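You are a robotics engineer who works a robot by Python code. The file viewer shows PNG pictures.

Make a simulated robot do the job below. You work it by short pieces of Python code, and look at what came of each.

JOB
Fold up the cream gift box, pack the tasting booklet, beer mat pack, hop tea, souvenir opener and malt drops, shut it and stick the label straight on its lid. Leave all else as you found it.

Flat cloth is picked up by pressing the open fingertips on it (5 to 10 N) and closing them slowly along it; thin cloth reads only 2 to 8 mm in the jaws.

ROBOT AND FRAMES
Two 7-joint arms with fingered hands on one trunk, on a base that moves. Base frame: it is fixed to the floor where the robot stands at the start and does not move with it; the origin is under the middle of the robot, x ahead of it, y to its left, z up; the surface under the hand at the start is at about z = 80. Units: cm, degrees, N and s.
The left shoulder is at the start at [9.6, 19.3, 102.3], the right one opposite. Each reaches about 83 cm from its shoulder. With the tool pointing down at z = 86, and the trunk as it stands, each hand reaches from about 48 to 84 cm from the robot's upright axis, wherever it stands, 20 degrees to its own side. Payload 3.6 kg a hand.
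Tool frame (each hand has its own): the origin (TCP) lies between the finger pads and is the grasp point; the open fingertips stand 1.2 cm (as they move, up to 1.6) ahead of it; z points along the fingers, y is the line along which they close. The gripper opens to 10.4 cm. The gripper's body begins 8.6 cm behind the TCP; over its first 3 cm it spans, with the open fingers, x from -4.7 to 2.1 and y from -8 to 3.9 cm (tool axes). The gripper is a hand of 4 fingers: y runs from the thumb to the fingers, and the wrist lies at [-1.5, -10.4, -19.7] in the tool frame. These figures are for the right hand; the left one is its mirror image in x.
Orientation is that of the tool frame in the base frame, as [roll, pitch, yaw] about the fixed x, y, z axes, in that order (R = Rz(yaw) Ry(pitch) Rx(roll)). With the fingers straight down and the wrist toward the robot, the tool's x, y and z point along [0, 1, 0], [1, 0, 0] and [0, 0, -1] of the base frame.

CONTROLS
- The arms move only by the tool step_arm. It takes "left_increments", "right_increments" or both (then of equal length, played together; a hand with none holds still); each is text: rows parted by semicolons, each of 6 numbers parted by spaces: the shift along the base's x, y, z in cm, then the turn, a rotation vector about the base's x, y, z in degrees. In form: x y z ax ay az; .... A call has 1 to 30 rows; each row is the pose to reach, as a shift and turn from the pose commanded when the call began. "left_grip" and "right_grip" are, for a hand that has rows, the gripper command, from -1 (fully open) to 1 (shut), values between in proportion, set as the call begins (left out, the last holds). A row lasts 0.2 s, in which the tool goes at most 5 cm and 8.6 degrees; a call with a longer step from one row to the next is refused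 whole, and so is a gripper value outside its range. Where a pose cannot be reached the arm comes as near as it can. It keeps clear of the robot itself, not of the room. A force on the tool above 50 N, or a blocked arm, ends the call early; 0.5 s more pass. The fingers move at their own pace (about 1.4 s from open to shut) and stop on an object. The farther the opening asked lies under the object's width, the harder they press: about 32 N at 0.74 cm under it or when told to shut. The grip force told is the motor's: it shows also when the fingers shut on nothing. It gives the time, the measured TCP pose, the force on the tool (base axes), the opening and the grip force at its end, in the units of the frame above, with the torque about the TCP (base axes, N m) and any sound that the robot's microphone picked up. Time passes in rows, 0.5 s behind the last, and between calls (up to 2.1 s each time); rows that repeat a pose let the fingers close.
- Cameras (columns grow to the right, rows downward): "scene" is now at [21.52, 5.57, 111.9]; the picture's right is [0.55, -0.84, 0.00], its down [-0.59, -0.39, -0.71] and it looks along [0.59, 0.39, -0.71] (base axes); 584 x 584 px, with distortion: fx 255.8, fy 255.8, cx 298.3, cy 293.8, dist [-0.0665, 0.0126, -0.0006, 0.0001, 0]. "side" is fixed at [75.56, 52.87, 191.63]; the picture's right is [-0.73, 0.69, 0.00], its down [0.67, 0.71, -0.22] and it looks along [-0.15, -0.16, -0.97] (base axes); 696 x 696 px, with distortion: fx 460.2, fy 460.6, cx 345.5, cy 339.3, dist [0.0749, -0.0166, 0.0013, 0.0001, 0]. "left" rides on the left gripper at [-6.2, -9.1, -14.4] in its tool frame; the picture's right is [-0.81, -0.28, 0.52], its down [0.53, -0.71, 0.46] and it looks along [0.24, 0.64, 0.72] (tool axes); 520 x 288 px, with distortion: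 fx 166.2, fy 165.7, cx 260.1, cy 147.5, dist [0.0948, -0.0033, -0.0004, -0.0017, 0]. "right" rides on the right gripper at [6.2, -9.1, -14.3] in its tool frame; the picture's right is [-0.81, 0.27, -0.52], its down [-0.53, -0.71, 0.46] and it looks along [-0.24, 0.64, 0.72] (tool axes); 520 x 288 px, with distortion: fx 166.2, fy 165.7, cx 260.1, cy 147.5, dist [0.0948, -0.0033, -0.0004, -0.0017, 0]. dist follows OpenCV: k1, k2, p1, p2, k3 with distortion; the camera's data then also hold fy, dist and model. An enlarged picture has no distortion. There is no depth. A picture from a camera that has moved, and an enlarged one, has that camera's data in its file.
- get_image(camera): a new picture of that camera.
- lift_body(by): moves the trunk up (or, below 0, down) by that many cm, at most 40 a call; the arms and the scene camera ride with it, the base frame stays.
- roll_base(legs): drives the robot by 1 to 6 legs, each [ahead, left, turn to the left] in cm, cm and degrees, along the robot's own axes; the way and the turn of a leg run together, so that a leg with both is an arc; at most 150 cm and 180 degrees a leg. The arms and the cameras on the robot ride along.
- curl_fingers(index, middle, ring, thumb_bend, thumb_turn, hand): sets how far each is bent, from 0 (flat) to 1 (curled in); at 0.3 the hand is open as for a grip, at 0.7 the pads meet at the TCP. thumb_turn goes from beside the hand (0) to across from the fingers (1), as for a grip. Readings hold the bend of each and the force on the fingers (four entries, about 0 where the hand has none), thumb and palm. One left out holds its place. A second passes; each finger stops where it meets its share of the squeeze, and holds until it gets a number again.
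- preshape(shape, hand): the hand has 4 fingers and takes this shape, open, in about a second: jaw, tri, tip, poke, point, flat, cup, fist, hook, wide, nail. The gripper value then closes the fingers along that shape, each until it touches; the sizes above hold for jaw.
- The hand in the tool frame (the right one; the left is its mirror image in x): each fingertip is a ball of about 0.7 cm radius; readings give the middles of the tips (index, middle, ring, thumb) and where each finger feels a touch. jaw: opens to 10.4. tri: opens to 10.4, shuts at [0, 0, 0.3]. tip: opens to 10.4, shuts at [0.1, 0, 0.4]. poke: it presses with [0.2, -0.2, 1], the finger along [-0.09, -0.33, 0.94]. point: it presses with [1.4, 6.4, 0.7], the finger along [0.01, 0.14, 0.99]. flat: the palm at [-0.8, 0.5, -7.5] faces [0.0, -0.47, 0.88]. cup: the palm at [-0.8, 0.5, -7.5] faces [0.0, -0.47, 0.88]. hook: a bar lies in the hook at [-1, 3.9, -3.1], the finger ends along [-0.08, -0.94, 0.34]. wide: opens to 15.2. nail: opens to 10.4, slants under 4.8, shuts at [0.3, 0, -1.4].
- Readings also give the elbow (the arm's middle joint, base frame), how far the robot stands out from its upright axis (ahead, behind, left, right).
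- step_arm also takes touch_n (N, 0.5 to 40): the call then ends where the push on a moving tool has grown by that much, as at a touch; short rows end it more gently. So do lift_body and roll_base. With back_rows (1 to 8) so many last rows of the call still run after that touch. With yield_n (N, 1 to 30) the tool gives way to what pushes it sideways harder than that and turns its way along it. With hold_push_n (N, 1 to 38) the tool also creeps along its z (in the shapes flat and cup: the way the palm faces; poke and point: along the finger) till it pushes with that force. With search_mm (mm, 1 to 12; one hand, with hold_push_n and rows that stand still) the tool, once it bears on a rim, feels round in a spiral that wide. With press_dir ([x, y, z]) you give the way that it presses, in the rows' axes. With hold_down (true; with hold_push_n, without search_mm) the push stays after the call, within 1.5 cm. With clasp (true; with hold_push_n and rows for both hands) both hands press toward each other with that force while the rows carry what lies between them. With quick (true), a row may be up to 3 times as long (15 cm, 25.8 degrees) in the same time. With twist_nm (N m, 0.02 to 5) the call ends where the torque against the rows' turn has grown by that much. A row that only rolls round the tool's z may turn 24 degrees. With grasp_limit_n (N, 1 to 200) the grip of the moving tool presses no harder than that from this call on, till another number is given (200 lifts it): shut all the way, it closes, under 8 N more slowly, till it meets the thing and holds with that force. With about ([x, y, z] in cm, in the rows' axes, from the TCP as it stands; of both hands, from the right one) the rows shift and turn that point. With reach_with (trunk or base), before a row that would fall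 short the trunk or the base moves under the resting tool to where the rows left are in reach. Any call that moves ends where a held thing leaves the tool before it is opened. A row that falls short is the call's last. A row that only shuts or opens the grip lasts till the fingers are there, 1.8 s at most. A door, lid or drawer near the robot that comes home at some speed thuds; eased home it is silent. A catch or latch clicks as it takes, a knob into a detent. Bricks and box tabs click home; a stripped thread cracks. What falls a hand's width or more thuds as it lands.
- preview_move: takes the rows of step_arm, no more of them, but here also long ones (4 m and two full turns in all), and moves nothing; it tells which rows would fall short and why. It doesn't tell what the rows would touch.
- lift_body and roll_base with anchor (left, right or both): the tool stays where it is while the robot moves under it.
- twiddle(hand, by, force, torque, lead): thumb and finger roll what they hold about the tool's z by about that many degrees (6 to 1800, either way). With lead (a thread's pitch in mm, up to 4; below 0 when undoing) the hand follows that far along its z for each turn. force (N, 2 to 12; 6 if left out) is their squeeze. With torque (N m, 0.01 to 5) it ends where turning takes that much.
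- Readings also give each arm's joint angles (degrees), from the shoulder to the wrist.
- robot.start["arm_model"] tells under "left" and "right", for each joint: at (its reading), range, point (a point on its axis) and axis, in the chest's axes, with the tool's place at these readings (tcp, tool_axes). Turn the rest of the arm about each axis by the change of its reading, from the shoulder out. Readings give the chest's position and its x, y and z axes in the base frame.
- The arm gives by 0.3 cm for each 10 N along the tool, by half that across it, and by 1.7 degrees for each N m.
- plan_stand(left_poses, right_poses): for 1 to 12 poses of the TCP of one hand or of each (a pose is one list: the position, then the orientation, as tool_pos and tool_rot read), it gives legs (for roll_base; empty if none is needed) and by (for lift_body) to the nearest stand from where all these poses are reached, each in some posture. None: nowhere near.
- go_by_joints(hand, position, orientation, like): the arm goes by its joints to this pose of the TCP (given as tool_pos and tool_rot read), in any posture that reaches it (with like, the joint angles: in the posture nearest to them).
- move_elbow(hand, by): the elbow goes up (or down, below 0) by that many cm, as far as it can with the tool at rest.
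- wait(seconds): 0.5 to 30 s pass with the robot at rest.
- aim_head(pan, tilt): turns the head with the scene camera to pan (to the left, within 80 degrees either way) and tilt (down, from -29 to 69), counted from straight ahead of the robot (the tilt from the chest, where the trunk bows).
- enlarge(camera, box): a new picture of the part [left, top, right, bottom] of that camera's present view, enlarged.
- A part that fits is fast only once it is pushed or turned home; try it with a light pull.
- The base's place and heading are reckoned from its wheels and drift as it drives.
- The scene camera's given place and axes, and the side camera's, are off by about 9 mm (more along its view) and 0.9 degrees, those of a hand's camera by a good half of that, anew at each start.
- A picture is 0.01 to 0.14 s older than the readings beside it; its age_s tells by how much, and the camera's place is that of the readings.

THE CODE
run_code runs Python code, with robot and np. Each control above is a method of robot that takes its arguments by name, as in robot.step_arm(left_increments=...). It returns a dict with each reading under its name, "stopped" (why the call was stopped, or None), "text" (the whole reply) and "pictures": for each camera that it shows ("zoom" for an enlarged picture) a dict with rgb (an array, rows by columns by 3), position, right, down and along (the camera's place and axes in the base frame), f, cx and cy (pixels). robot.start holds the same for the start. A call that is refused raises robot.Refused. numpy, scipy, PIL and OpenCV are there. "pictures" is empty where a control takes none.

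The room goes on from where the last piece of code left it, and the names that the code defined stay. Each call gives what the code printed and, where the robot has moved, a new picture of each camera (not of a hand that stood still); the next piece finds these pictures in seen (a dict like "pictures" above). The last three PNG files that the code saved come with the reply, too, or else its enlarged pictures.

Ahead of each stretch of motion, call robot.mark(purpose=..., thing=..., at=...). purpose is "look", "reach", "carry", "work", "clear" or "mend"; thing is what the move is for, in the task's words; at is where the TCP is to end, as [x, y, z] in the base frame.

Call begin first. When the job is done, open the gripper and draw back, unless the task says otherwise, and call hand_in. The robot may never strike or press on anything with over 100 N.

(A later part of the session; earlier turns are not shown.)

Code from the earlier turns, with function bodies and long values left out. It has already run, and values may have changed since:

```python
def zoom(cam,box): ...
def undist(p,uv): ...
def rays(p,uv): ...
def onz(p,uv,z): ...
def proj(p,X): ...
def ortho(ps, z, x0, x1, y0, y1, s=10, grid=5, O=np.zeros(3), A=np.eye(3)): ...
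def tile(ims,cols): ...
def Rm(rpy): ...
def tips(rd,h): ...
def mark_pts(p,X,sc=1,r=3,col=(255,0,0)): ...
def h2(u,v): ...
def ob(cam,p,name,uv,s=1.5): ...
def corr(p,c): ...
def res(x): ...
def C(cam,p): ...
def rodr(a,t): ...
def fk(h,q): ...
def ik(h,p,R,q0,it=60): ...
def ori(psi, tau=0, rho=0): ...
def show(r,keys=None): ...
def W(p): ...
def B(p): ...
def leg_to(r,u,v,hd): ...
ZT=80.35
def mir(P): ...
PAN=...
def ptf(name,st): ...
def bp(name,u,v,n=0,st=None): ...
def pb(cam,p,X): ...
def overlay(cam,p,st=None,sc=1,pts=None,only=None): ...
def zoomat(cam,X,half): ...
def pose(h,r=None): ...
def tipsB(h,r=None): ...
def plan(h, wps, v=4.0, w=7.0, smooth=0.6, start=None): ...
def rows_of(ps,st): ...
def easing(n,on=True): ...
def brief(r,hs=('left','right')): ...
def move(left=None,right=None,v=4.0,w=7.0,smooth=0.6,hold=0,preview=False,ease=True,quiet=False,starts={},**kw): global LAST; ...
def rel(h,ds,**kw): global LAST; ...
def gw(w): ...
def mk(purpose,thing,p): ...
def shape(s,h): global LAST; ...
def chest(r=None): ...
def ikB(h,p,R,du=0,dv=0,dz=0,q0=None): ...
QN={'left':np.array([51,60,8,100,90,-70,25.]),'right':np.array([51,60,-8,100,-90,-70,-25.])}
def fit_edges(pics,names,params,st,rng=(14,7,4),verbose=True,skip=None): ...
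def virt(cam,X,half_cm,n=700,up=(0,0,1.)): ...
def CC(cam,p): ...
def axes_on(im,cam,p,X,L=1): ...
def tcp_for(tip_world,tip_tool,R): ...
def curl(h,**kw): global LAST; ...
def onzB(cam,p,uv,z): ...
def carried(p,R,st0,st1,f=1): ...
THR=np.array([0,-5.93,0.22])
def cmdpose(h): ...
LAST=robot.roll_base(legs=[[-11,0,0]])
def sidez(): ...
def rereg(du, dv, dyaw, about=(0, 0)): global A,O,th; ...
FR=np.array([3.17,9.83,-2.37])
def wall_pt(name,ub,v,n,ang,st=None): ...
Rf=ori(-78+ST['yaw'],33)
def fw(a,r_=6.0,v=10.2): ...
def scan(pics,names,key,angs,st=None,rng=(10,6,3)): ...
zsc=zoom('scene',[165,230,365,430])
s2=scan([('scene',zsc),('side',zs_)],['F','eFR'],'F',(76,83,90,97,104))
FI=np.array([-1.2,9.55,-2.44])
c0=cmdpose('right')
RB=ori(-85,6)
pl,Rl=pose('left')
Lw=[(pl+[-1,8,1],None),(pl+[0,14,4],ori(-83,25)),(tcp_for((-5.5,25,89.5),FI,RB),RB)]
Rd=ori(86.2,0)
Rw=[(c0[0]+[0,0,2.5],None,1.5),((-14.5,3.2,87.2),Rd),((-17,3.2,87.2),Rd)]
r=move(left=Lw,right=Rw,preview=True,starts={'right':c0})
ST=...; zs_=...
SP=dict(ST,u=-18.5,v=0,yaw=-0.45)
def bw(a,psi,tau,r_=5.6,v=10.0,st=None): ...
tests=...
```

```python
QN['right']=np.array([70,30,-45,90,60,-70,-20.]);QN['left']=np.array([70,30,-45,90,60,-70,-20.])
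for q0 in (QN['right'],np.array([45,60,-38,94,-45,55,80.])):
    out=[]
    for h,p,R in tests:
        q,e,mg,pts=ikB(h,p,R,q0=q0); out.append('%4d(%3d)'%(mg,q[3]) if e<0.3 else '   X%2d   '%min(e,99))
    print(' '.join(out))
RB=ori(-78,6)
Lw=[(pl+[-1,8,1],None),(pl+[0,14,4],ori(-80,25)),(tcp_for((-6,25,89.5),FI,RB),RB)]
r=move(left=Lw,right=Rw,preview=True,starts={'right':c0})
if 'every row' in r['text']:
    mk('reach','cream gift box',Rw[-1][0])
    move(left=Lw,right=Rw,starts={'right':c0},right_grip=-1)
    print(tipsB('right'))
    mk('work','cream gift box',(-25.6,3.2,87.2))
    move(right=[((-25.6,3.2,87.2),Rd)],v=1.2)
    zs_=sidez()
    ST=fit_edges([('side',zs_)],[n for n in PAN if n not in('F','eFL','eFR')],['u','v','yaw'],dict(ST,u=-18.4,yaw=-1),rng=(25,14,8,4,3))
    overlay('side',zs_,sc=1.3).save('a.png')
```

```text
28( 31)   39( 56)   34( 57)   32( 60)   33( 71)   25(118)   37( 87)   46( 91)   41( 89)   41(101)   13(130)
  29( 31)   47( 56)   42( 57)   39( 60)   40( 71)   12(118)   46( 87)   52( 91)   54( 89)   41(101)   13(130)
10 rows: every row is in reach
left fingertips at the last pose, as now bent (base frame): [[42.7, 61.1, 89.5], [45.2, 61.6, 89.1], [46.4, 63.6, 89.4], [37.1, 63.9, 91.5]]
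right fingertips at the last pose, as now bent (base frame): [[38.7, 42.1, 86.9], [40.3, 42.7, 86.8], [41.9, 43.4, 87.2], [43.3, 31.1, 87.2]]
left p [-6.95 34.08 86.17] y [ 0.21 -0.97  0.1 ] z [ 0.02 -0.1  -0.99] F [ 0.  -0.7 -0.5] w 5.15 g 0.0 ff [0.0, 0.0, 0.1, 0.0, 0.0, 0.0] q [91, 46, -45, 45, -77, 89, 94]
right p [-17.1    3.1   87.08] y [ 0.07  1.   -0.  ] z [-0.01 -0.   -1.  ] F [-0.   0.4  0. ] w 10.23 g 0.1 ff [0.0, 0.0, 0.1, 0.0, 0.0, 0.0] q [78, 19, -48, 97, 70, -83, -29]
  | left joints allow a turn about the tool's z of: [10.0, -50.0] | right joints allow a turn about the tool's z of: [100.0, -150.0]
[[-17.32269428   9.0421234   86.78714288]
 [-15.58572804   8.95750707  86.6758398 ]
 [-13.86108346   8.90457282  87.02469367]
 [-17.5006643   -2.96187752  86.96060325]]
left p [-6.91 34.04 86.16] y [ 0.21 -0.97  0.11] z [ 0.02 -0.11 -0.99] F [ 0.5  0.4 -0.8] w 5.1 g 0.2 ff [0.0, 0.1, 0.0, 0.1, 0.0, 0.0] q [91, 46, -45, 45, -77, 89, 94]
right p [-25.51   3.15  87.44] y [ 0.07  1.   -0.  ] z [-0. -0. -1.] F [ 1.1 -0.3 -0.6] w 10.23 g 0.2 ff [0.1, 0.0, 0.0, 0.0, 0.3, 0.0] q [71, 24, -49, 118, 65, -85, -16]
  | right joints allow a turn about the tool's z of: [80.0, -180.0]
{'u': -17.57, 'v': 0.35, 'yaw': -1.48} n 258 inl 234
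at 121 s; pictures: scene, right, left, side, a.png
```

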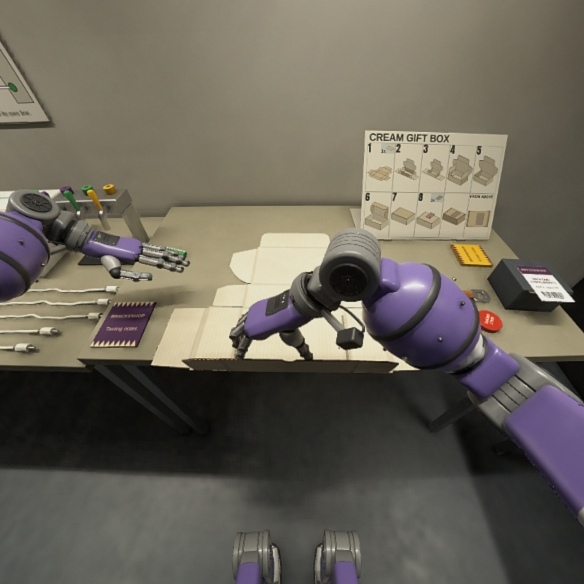

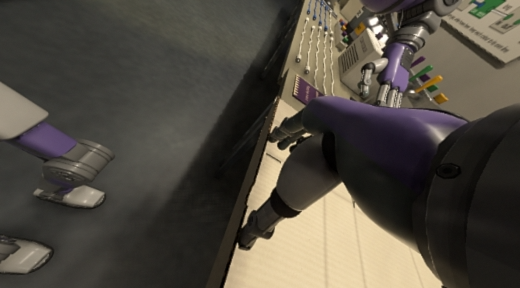

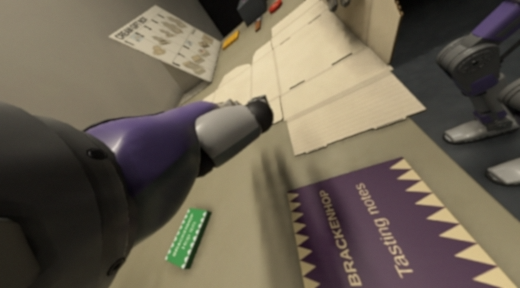

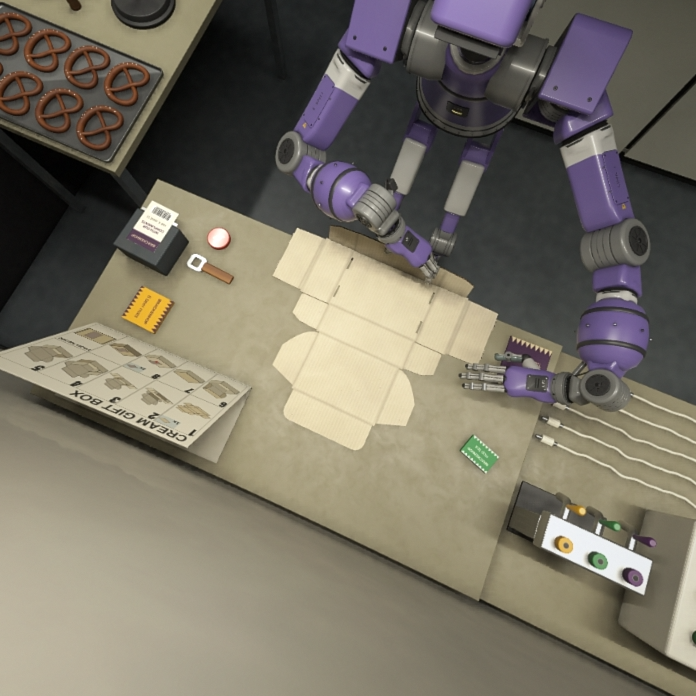

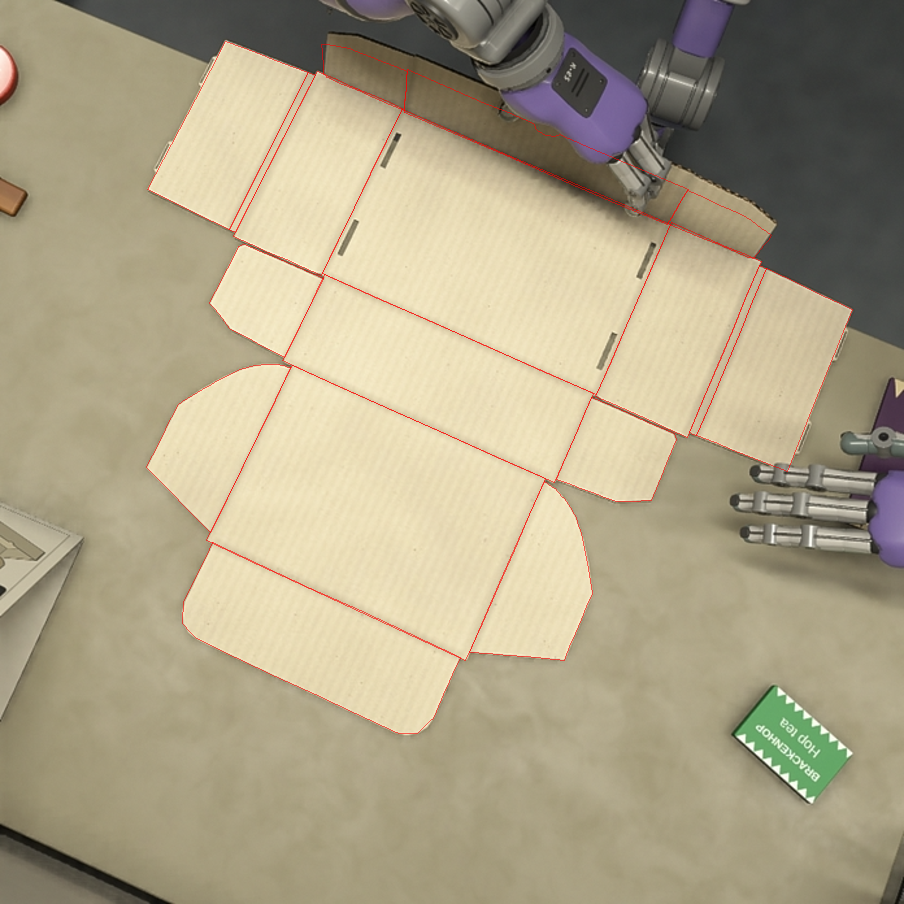

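```python
pR,RR=pose('right')
Rd2=ori(89,0)
mk('work','cream gift box',(-26.6,3.2,87.2))
Rsw=ori(55,15)
psw=tcp_for((-18.5-6.9-0.3,-22.3,82.2),THR,Rsw)
Rw=[((-26.6,3.2,87.2),Rd2,0.6),((-24.8,3.0,87.6),Rd2,1.2),((-23.5,1,92),Rd2,3),(psw*[1,1,0]+[0.3,0.5,92],Rsw),(psw+[0,0,1],Rsw,3)]
r=move(right=Rw,preview=True)
if 'every row' in r['text']:
    move(right=Rw[:1],v=0.6,ease=False,quiet=True)
    mk('reach','cream gift box',psw)
    move(right=Rw[1:],smooth=0.4)
    shape('point','left')
    curl('left',index=0,middle=0,ring=0)
    zs_=sidez()
    ST=fit_edges([('side',zs_)],[n for n in PAN if n not in('F','eFL','eFR')],['u','v','yaw'],dict(ST,u=-18.4,yaw=-1),rng=(14,8,4,3))
    ST=scan([('side',zs_),('scene',zoom('scene',[165,230,365,430]))],['F','eFL'],'F',(80,85,90))
    print(tipsB('right'))
    overlay('side',zs_,sc=1.3,pts=tipsB('right')).save('a.png')
```

```text
14 rows: every row is in reach
right fingertips at the last pose, as now bent (base frame): [[45.1, 21.4, 86.1], [46.8, 21.1, 86.0], [48.4, 20.7, 86.4], [43.4, 10.0, 83.1]]
left p [-6.91 34.04 86.16] y [ 0.21 -0.97  0.1 ] z [ 0.02 -0.1  -0.99] F [0.2 0.7 0.9] w 5.13 g 0.0 ff [0.1, 0.1, 0.0, 0.0, 0.0, 0.1] q [91, 46, -45, 45, -77, 89, 94]
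right p [-22.69 -17.64  84.78] y [0.55 0.79 0.26] z [ 0.15  0.21 -0.97] F [-1.   0.3 -0.1] w 10.23 g 0.1 ff [0.1, 0.0, 0.1, 0.0, 0.1, 0.0] q [29, 56, -10, 126, 76, -53, -24]
  | right joints allow a turn about the tool's z of: [130.0, -190.0]
left point [[-1.5, 6.85, -0.24], [1.01, -0.83, -5.34], [2.49, -0.93, -5.9], [-1.95, 3.07, -2.81]] [0.24, 0.97, 0.97, 1.0, 0.59] 0.02
left [[-1.01, 8.28, -1.02], [1.0, -0.53, -3.99], [2.72, -0.92, -4.73], [-1.83, 3.09, -2.68]] [0.11, 0.89, 0.9, 0.99, 0.87]
{'u': -18.68, 'v': 0.58, 'yaw': 0.14} n 255 inl 230
F 78.4 inliers 92
[[-19.84883742 -12.56164106  86.02960264]
 [-18.39643047 -13.52170945  85.9562355 ]
 [-17.0121877  -14.54104398  86.33535169]
 [-26.0459649  -22.43212465  83.14395462]]
at 127 s; pictures: scene, right, left, side, a.png
```

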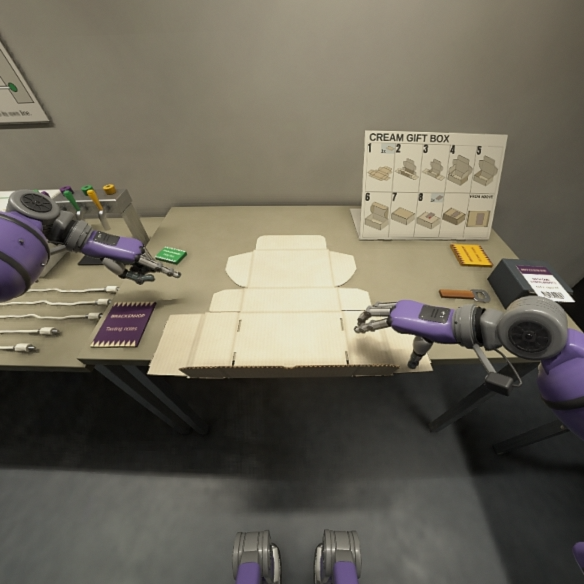

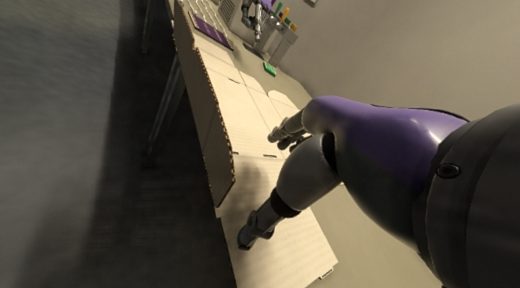

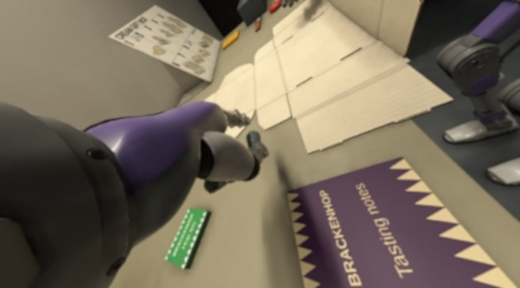

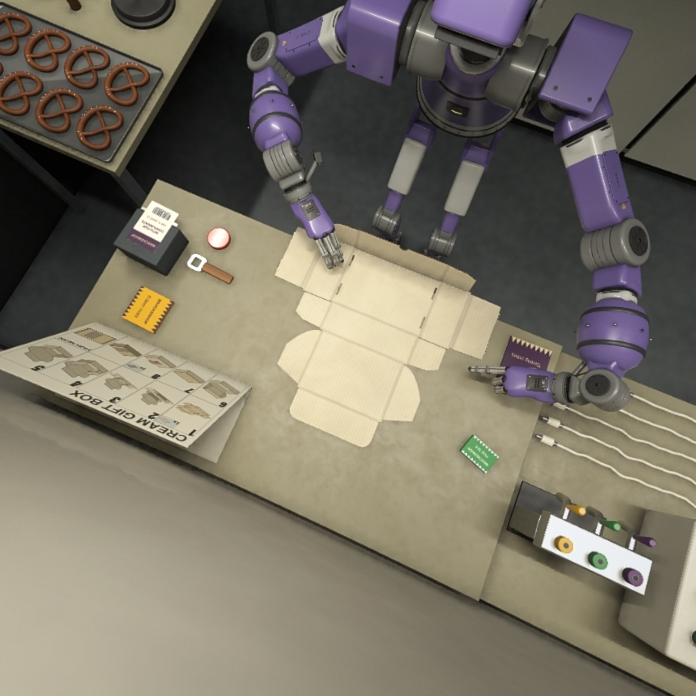

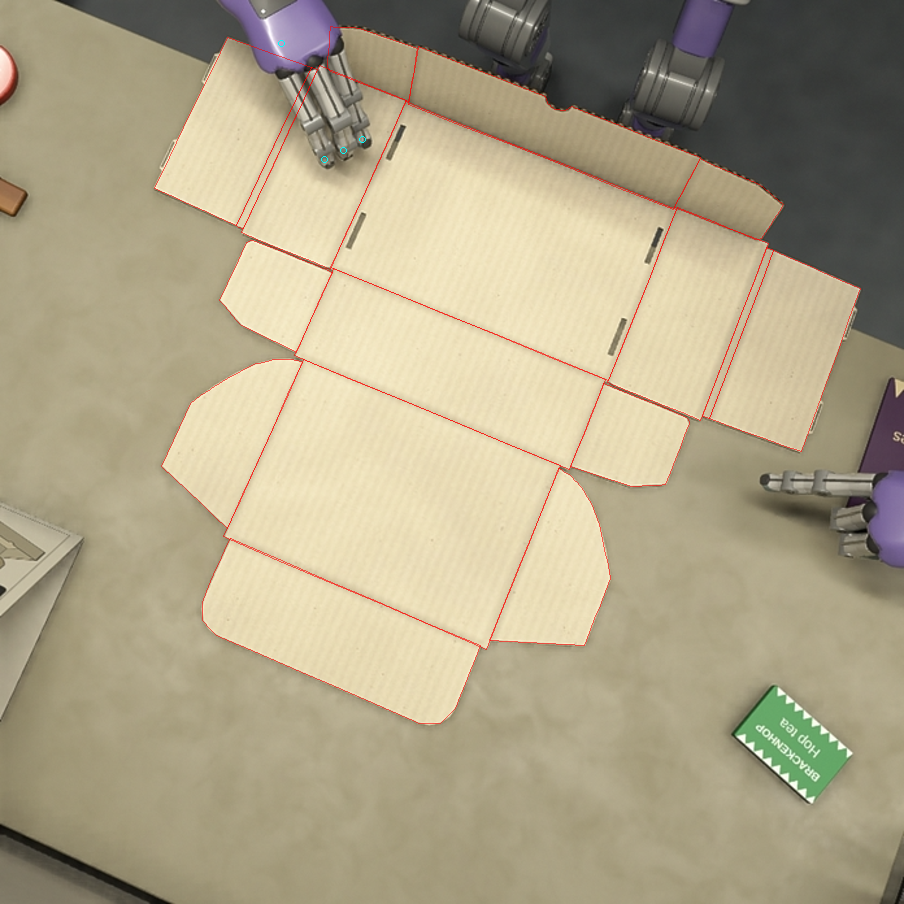

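```python
mk('work','cream gift box',pose('right')[0]+[0.6,0,-2.8])
r=rel('right',[(0.4,0,-1.0),(0.6,0,-1.8),(0.6,0,-2.2),(0.6,0,-2.45),(0.6,0,-2.65),(0.6,0,-2.8),(0.6,0,-2.8),(0.6,0,-2.8)])
print(tipsB('right')[3],LAST['left_fingertips'],LAST['left_bend'])
v_=virt('left',(-8,12,82),14,900);overlay('left',v_).save('a.png')
```

```text
right p [-21.95 -17.72  82.44] y [0.56 0.79 0.25] z [ 0.15  0.2  -0.97] F [-2.1  0.6  5.6] w 9.62 g 0.0 ff [0.1, 0.0, 0.0, 0.0, 5.6, 0.1] q [30, 54, -13, 122, 75, -52, -27]
  | left_mean force: [-0.06, -0.07, 0.01] | right_mean force: [-1.22, 0.28, 5.61] | right_touch: [-, -, -, [-0.14, -6.72, 0.76]] | right joints allow a turn about the tool's z of: [140.0, -190.0]
[-25.30740386 -22.40204322  80.88772956] [[-1.12, 9.17, -1.88], [1.0, 1.92, -1.33], [2.65, 1.08, -2.11], [-1.83, 3.09, -2.68]] [0.06, 0.71, 0.74, 0.99, 0.87]
at 129 s; pictures: scene, right, left, side, a.png
```

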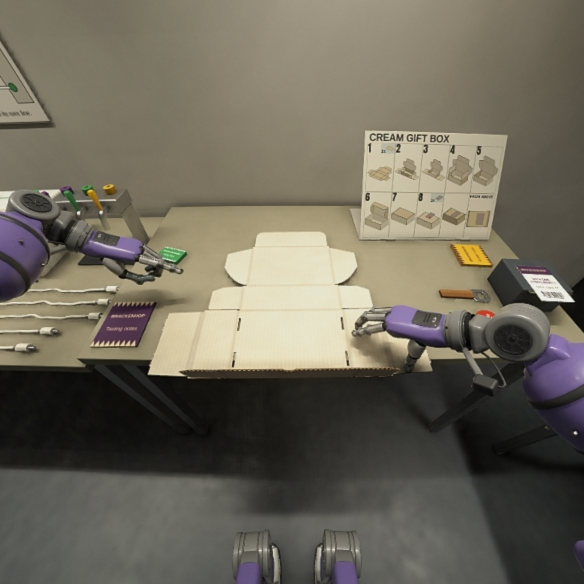

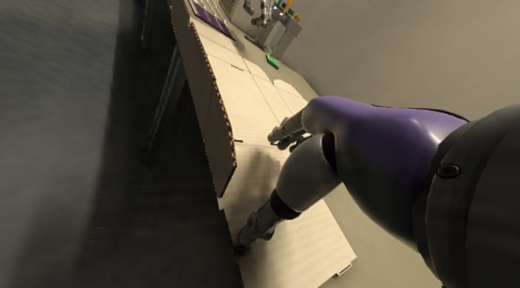

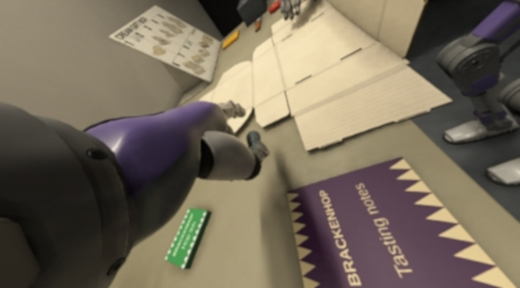

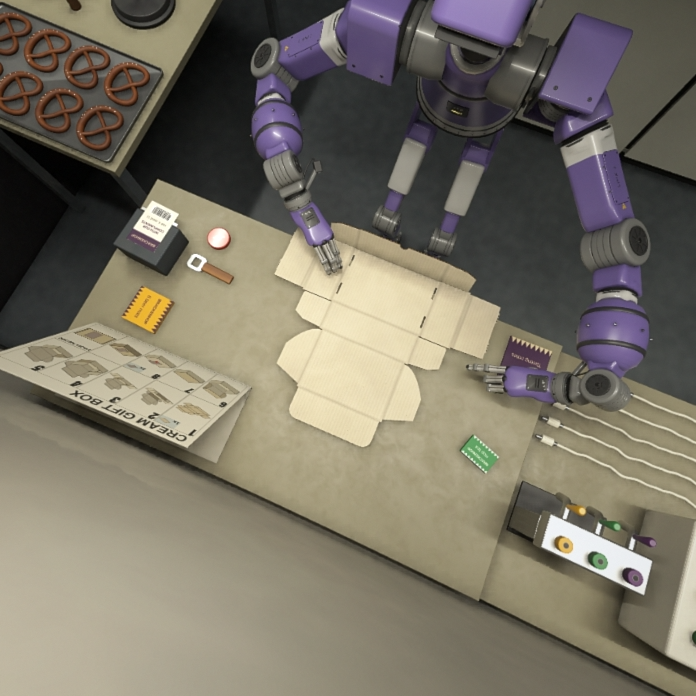

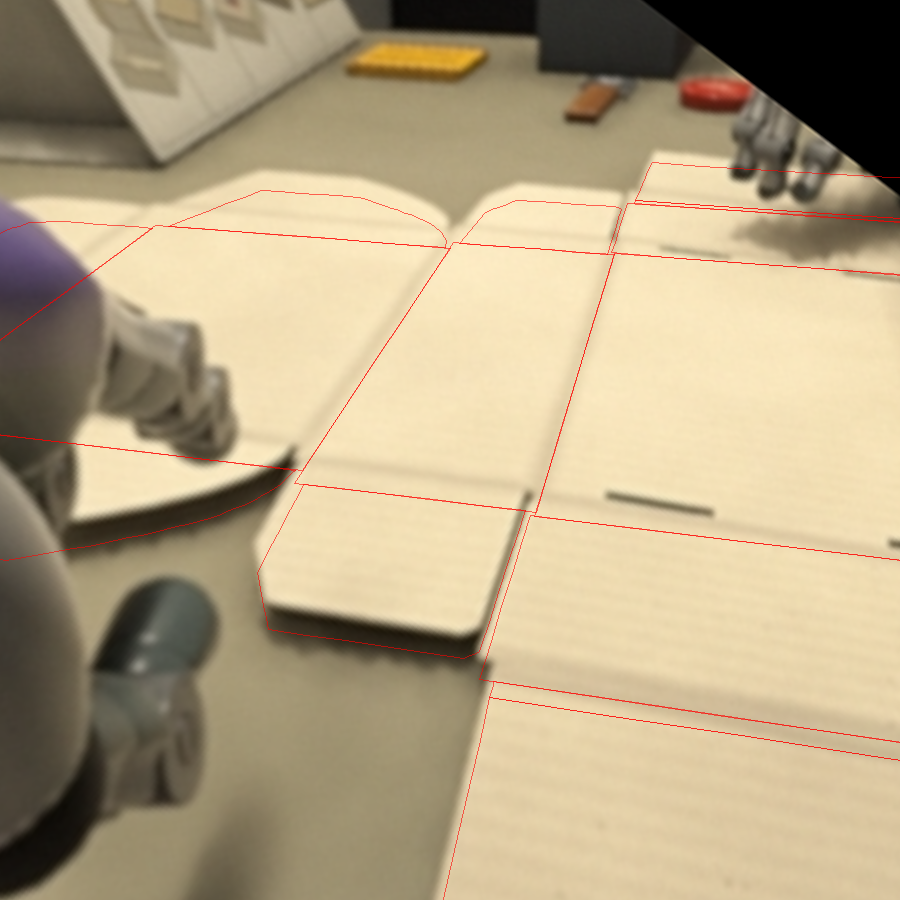

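```python
LAST=robot.step_arm(left_increments='0 0 0 0 0 0',grasp_limit_n=200)
curl('left',index=0,middle=0,ring=0,thumb_bend=1.0,thumb_turn=1.0)
r=rel('right',[(0,0,-0.15),(0,0,-0.3),(0,0,-0.38),(0,0,-0.38),(0,0,-0.38)])
print(tipsB('right')[3],LAST['left_fingertips'],LAST['left_bend'])
_ptf=ptf
def ptf(name,st):
    par,hp,od,_=PAN[name]
    if par is None:
        R=Rm([0,0,st['yaw']]);t=np.array([st['u'],st['v'],ZT-0.1+st.get('dz',0)])
        if st.get('tilt',0):
            Q=Rm([0,-st['tilt'],0]);pv=np.array([-22.95,0,80.05]);R=Q@R;t=pv+Q@(t-pv)
        return R,t
    R,t=ptf(par,st); ax=np.cross([od[0],od[1],0],[0,0,1.]); Ri=rodr(ax,np.radians(st.get(name,0))); h=np.array([hp[0],hp[1],0.])
    return R@Ri,t+R@(h-Ri@h)
zsc=zoom('scene',[165,200,385,420]);zs_=sidez();zl=zoom('left',[180,0,480,166])
best=None
S3=fit_edges([('scene',zsc),('side',zs_)],[n for n in PAN if n not in('F','eFL','eFR','iR','sR')],['u','v','yaw','tilt','K','lid'],dict(ST,tilt=9,K=-2,lid=-1),rng=(25,14,8,4,3))
tile([overlay('scene',zsc,S3,sc=1.4),overlay('left',virt('left',(-8,12,82),14,820),S3)],2).save('a.png')
```

```text
left [[-1.12, 9.62, -2.38], [1.11, 8.73, -0.91], [3.12, 7.93, -1.3], [-3.18, 3.8, -4.02]] [0.0, 0.13, 0.17, 1.0, 0.15]
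right p [-21.82 -17.76  81.97] y [0.56 0.79 0.24] z [ 0.15  0.2  -0.97] F [-3.6 -2.3  6.6] w 9.5 g 0.2 ff [0.0, 0.1, 0.1, 0.0, 6.7, 0.0] q [30, 54, -13, 122, 74, -52, -28]
  | left_mean force: [0.16, -0.17, -0.07] | right_mean force: [-1.68, -2.18, 6.23] | right_touch: [-, -, -, [-0.49, -6.49, 0.68]] | right joints allow a turn about the tool's z of: [140.0, -190.0]
[-25.14181202 -22.45785098  80.45262044] [[-1.12, 9.62, -2.38], [1.21, 10.63, -1.89], [3.17, 9.73, -2.25], [-3.64, 3.96, -4.71]] [0.0, 0.0, 0.0, 0.99, 0.06]
{'u': -18.55, 'v': 0.67, 'yaw': 0.33, 'tilt': 16.77, 'K': 12.7, 'lid': -35.06} n 264 inl 207
at 135 s; pictures: scene, right, left, side, a.png
```

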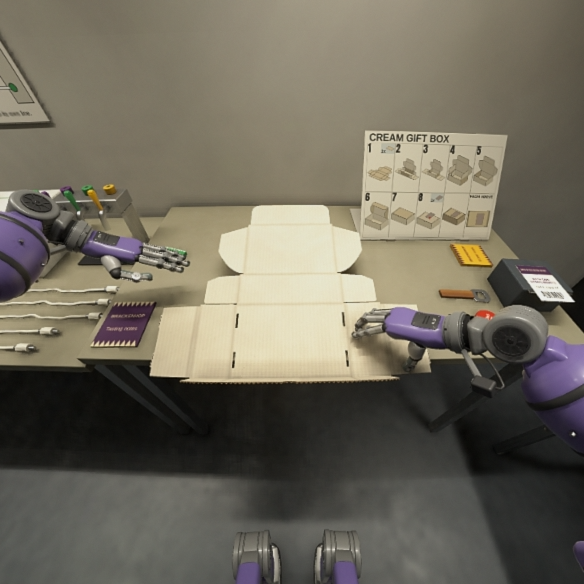

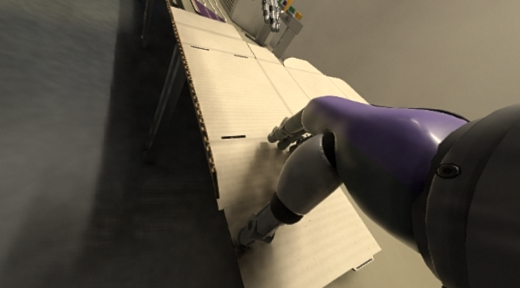

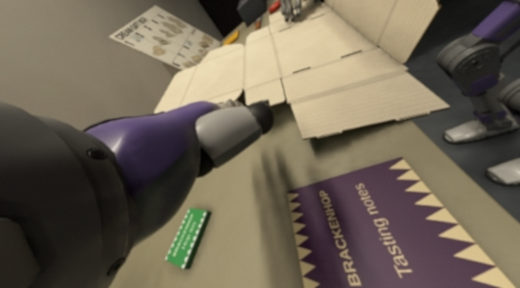

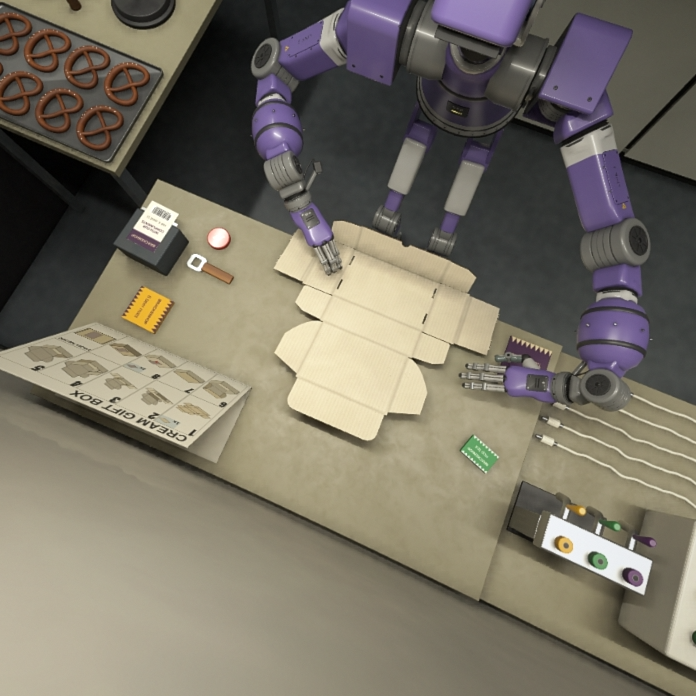

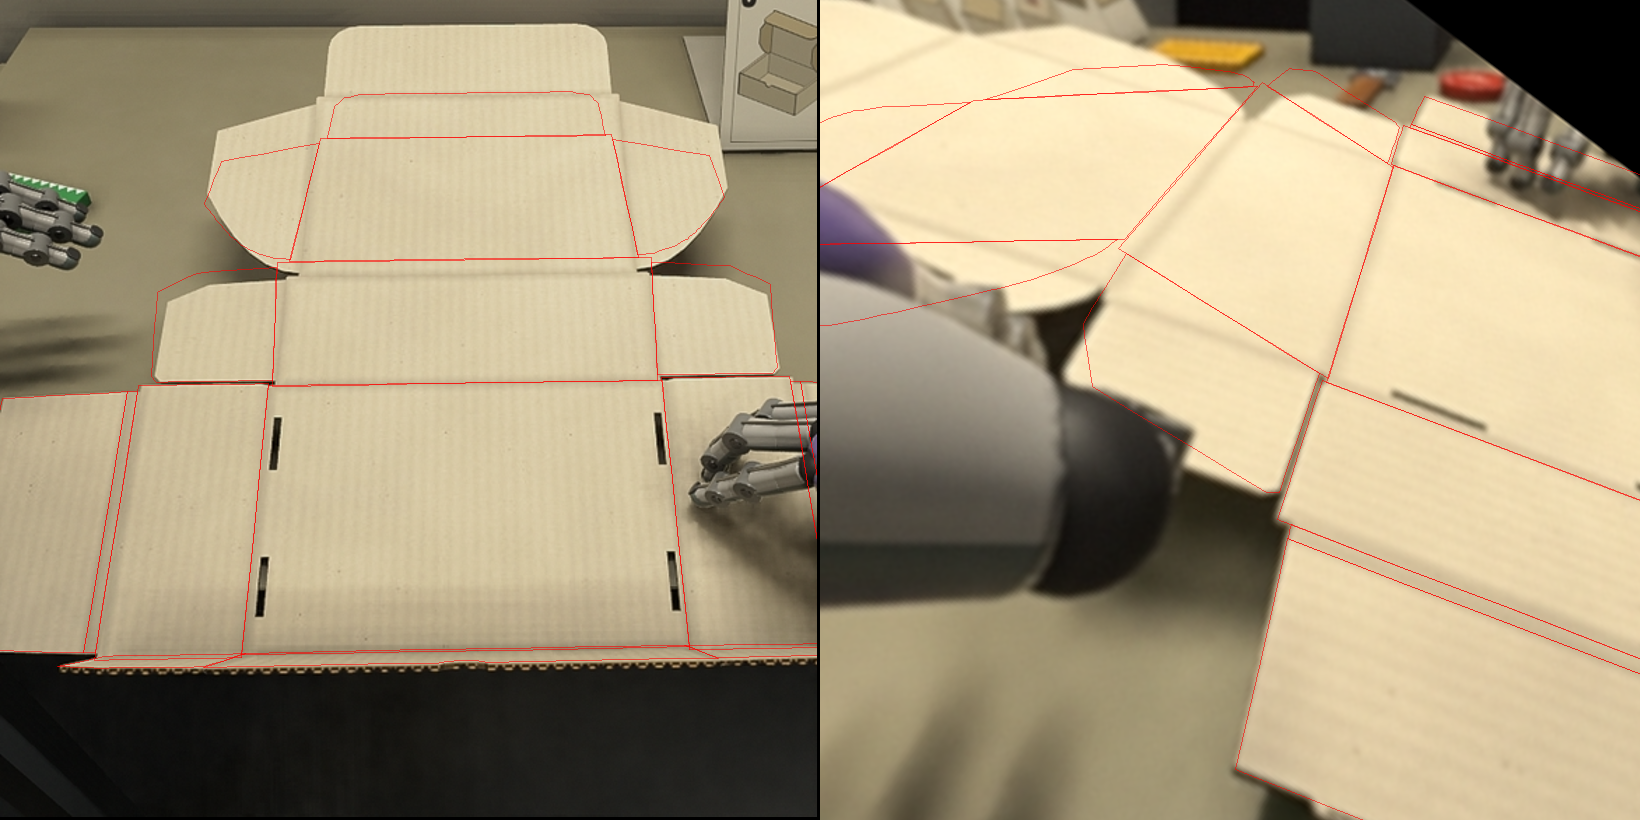

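```python
mk('reach','cream gift box',(-5,19,79.5))
shape('poke','left')
curl('left',index=0,middle=0,ring=0)
S3=fit_edges([('scene',zoom('scene',[165,190,385,410])),('side',sidez())],[n for n in PAN if n not in('F','eFL','eFR','iR','sR')],['u','v','yaw','tilt','K','lid'],dict(S3,K=-2,lid=-1),rng=(14,8,4,3))
print(bp('K',13.4,10,-0.15,S3),bp('K',13.4,19.2,-0.15,S3),bp('iL',7.3,28,-0.15,S3))
```

```text
left poke [[-0.2, 0.49, 0.37], [0.96, -0.28, -4.48], [2.45, -0.78, -4.89], [-1.08, 0.12, -4.0]] [0.69, 0.92, 0.91, 1.0, 0.95] 0.02
left [[-0.74, 3.37, 0.77], [0.98, 1.96, -1.42], [2.7, 1.27, -1.91], [-0.69, -0.21, -4.1]] [0.44, 0.71, 0.73, 1.0, 0.99]
{'u': -18.6, 'v': 0.6, 'yaw': 0.17, 'tilt': 17.06, 'K': -1.83, 'lid': -0.99} n 403 inl 366
[-5.98265597 10.64159107 85.12261593] [-6.00813427 19.84155247 85.11479869] [-11.90890541  28.62386718  83.48992411]
at 138 s; pictures: scene, left, side, 277_zoom.png, 278_zoom.png
```

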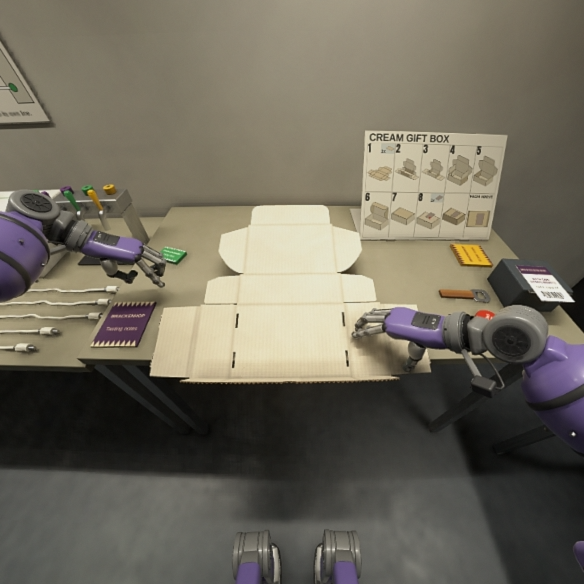

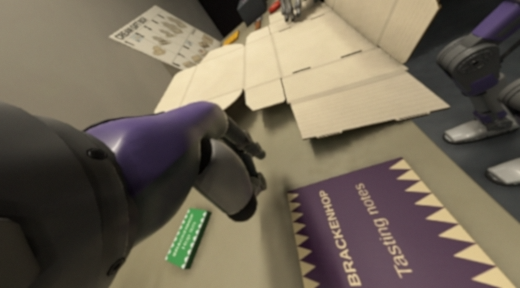

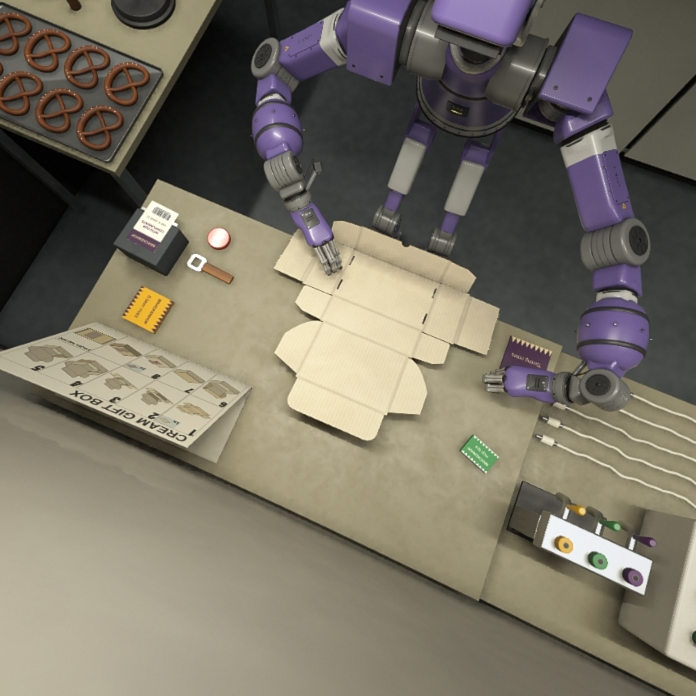

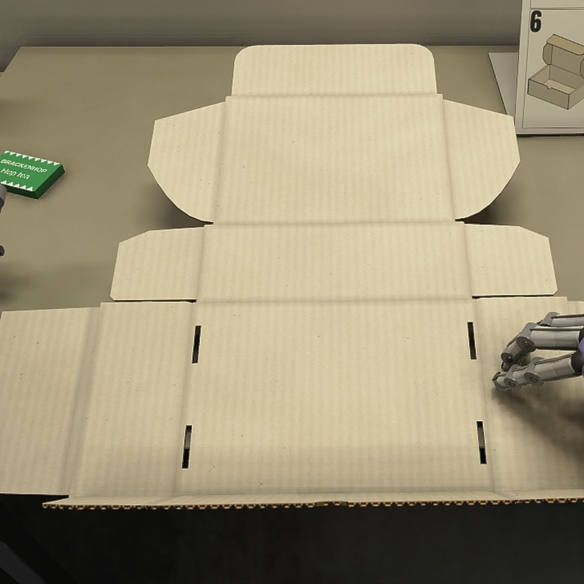

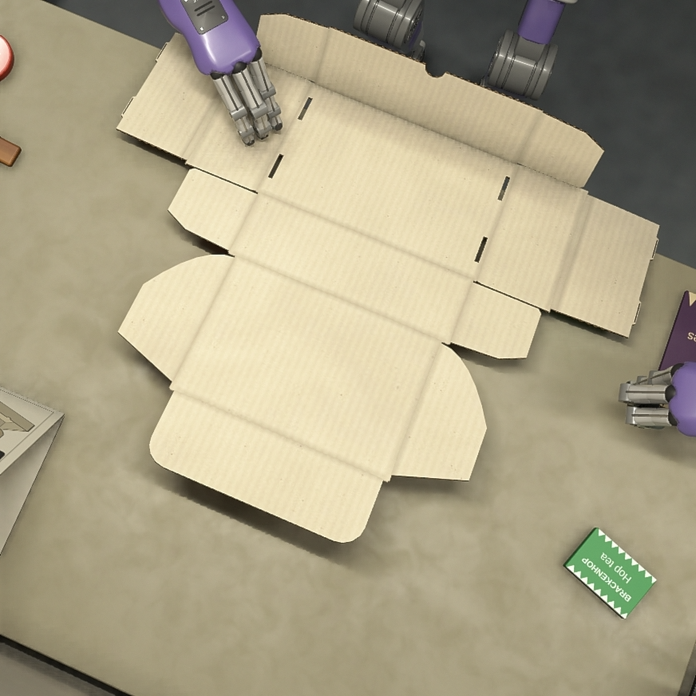

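```python
RB=ori(-82,6)
P=lambda u,v,z: tcp_for((u,v,z),FI,RB)
move(left=[(P(-5.4,24.5,86.5),RB)],v=0.8,hold=3)
print(LAST['left_fingertips'],LAST['left_bend'])
if max(LAST['left_bend'][:3])<0.12:
    Lw=[(P(-5.3,21.5,83.6),RB),(P(-5.3,17,82.5),RB),(P(-5.3,10.9,82.0),RB)]
    r=move(left=Lw,preview=True,v=1.5)
    if 'every row' in r['text']:
        mk('reach','cream gift box',Lw[-1][0])
        move(left=Lw,v=1.5,touch_n=6)
        print(tipsB('left'))
        v_=virt('scene',(-5,15,84),14,800);overlay('scene',v_,S3,pts=tipsB('left')).save('a.png')
```

```text
left p [-5.32 34.   82.81] y [ 0.14 -0.98  0.1 ] z [ 0.01 -0.1  -0.99] F [-0.  -0.3  0.5] w 8.39 g 0.0 ff [0.0, 0.1, 0.0, 0.0, 0.1, 0.0] q [101, 32, -53, 12, -78, 92, 73]
right p [-21.81 -17.77  81.97] y [0.56 0.79 0.24] z [ 0.15  0.19 -0.97] F [-1.9 -2.   6.7] w 9.36 g 0.0 ff [0.1, 0.0, 0.1, 0.0, 6.7, 0.1] q [30, 54, -13, 122, 74, -52, -28]
  | left_mean force: [0.01, -0.17, 0.11] | right_mean force: [-2.02, -2.84, 6.29] | right_touch: [-, -, -, [-0.53, -6.55, 0.75]] | left joints allow a turn about the tool's z of: [0.0, 0.0]
[[-1.14, 9.54, -2.34], [1.06, 10.57, -1.93], [3.14, 9.84, -2.42], [-0.69, -0.21, -4.1]] [0.0, 0.0, 0.0, 1.0, 0.99]
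11 rows: every row is in reach
left fingertips at the last pose, as now bent (base frame): [[49.0, 48.6, 82.0], [51.4, 48.8, 81.7], [52.8, 50.6, 82.1], [44.2, 57.2, 82.8]]
left p [-5.46 20.36 78.72] y [ 0.14 -0.98  0.11] z [ 0.02 -0.1  -0.99] F [ 0.3  0.3 -0.8] w 8.42 g 0.8 ff [0.0, 0.1, 0.0, 0.1, 0.0, 0.7] q [84, 34, -49, 52, -82, 76, 99]
right p [-21.8  -17.76  81.97] y [0.56 0.79 0.25] z [ 0.15  0.2  -0.97] F [-3.6 -2.   6.5] w 9.3 g 0.1 ff [0.0, 1.1, 0.0, 0.1, 5.4, 0.0] q [30, 54, -13, 122, 74, -51, -28]
  | right_touch: [-, [-1.54, 6.2, 1.15], -, [-0.46, -6.45, 0.61]] | left joints allow a turn about the tool's z of: [20.0, -50.0]
[[-5.41094668 10.97866712 82.15878116]
 [-3.01085866 10.29439896 81.76960946]
 [-1.06091684 11.35138141 82.19377332]
 [-6.26130084 20.89697111 82.76955424]]
at 149 s; pictures: scene, left, side, a.png
```

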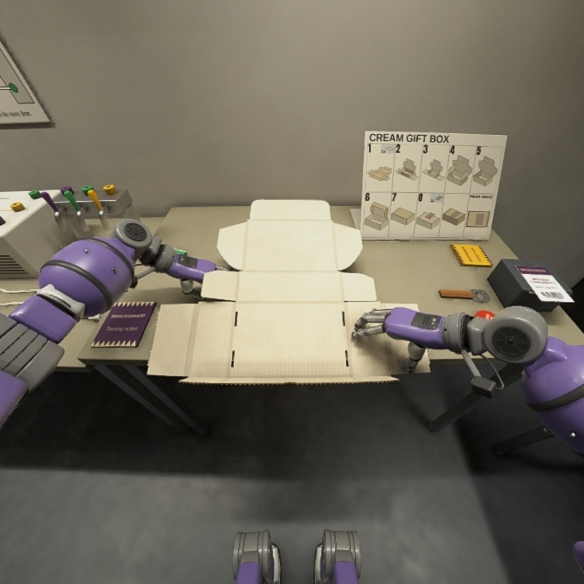

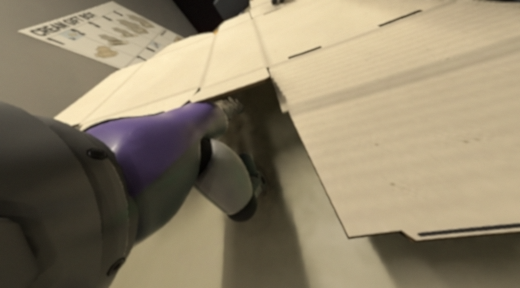

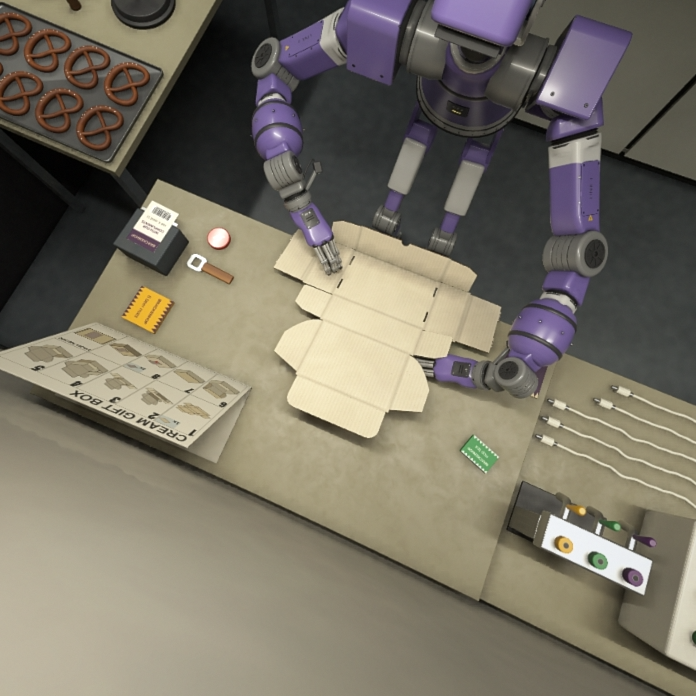

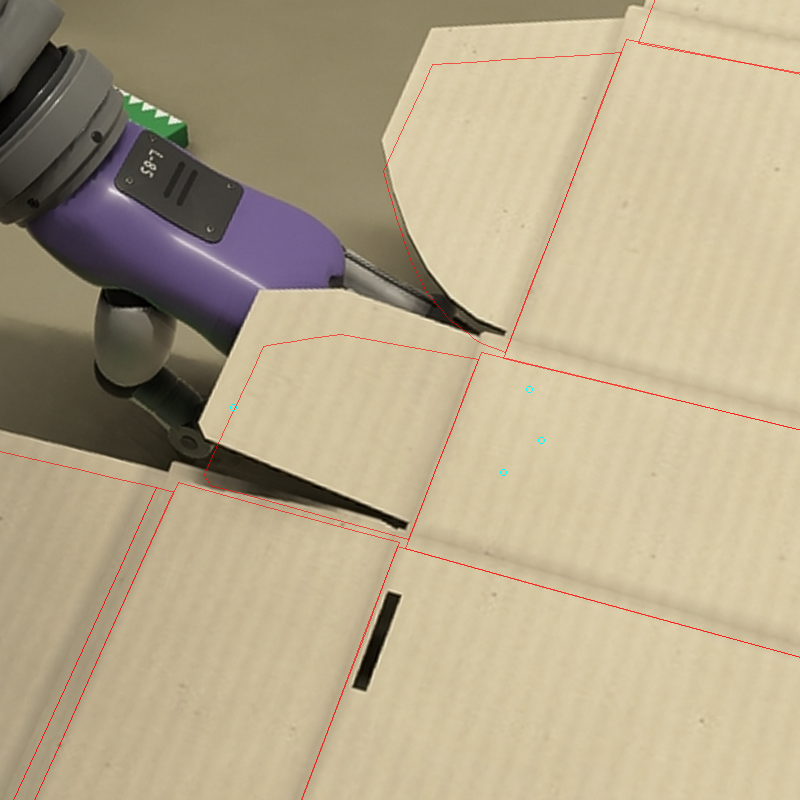

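```python
FMR=np.array([-1.12,10.56,-2.01])
c0=cmdpose('right')
RH=ori(78,6,3)
PH=lambda z: tcp_for((-18.65+0.7,-1.4,z),FMR,RH)
Rw=[(c0[0]+[0,0,0.9],None,0.25),(c0[0]+[0,0,3],None,1.5),(PH(90.5),RH,2.5)]
r=move(right=Rw,preview=True,starts={'right':c0})
if 'every row' in r['text']:
    mk('reach','cream gift box',PH(81))
    move(right=Rw,starts={'right':c0},smooth=0.3)
    shape('flat','right')
    S3=fit_edges([('scene',zoom('scene',[165,190,385,410])),('side',sidez())],[n for n in PAN if n not in('F','eFL','eFR','iR','sR','eKL')],['u','v','yaw','tilt','K','lid'],dict(S3,tilt=14),rng=(25,14,8,4,3))
    overlay('scene',zoom('scene',[165,190,385,410]),S3,sc=1.5).save('a.png')
```

```text
right cmd-meas [-0.06  0.12 -0.23] [ 0.3 -0.1  0.7] res 0.04
10 rows: every row is in reach
right fingertips at the last pose, as now bent (base frame): [[41.3, 27.5, 87.8], [42.9, 27.9, 87.6], [44.6, 28.3, 87.9], [44.1, 16.2, 86.7]]
left p [-5.5  20.41 78.71] y [ 0.14 -0.99  0.1 ] z [ 0.02 -0.1  -0.99] F [ 0.2  0.7 -0.4] w 8.42 g 0.2 ff [0.1, 0.0, 0.2, 0.0, 0.1, 0.4] q [84, 34, -49, 52, -82, 76, 99]
right p [-21.39 -11.09  87.47] y [0.22 0.97 0.11] z [-0.03  0.12 -0.99] F [-0.5 -0.3 -0.7] w 10.05 g 0.1 ff [0.0, 0.1, 0.0, 0.0, 0.0, 0.0] q [60, 44, -30, 115, 83, -78, -32]
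  | right joints allow a turn about the tool's z of: [100.0, -170.0]
right flat [[1.09, 9.16, -2.01], [-0.97, 10.18, -1.51], [-3.26, 9.26, -1.99], [4.81, 5.14, -4.49]] [0.03, 0.04, 0.04, 0.32, 0.11] 9.59
{'u': -17.33, 'v': 1.83, 'yaw': -1.67, 'tilt': 16.16, 'K': -22.55, 'lid': 26.25} n 147 inl 112
at 155 s; pictures: scene, right, side, a.png
```

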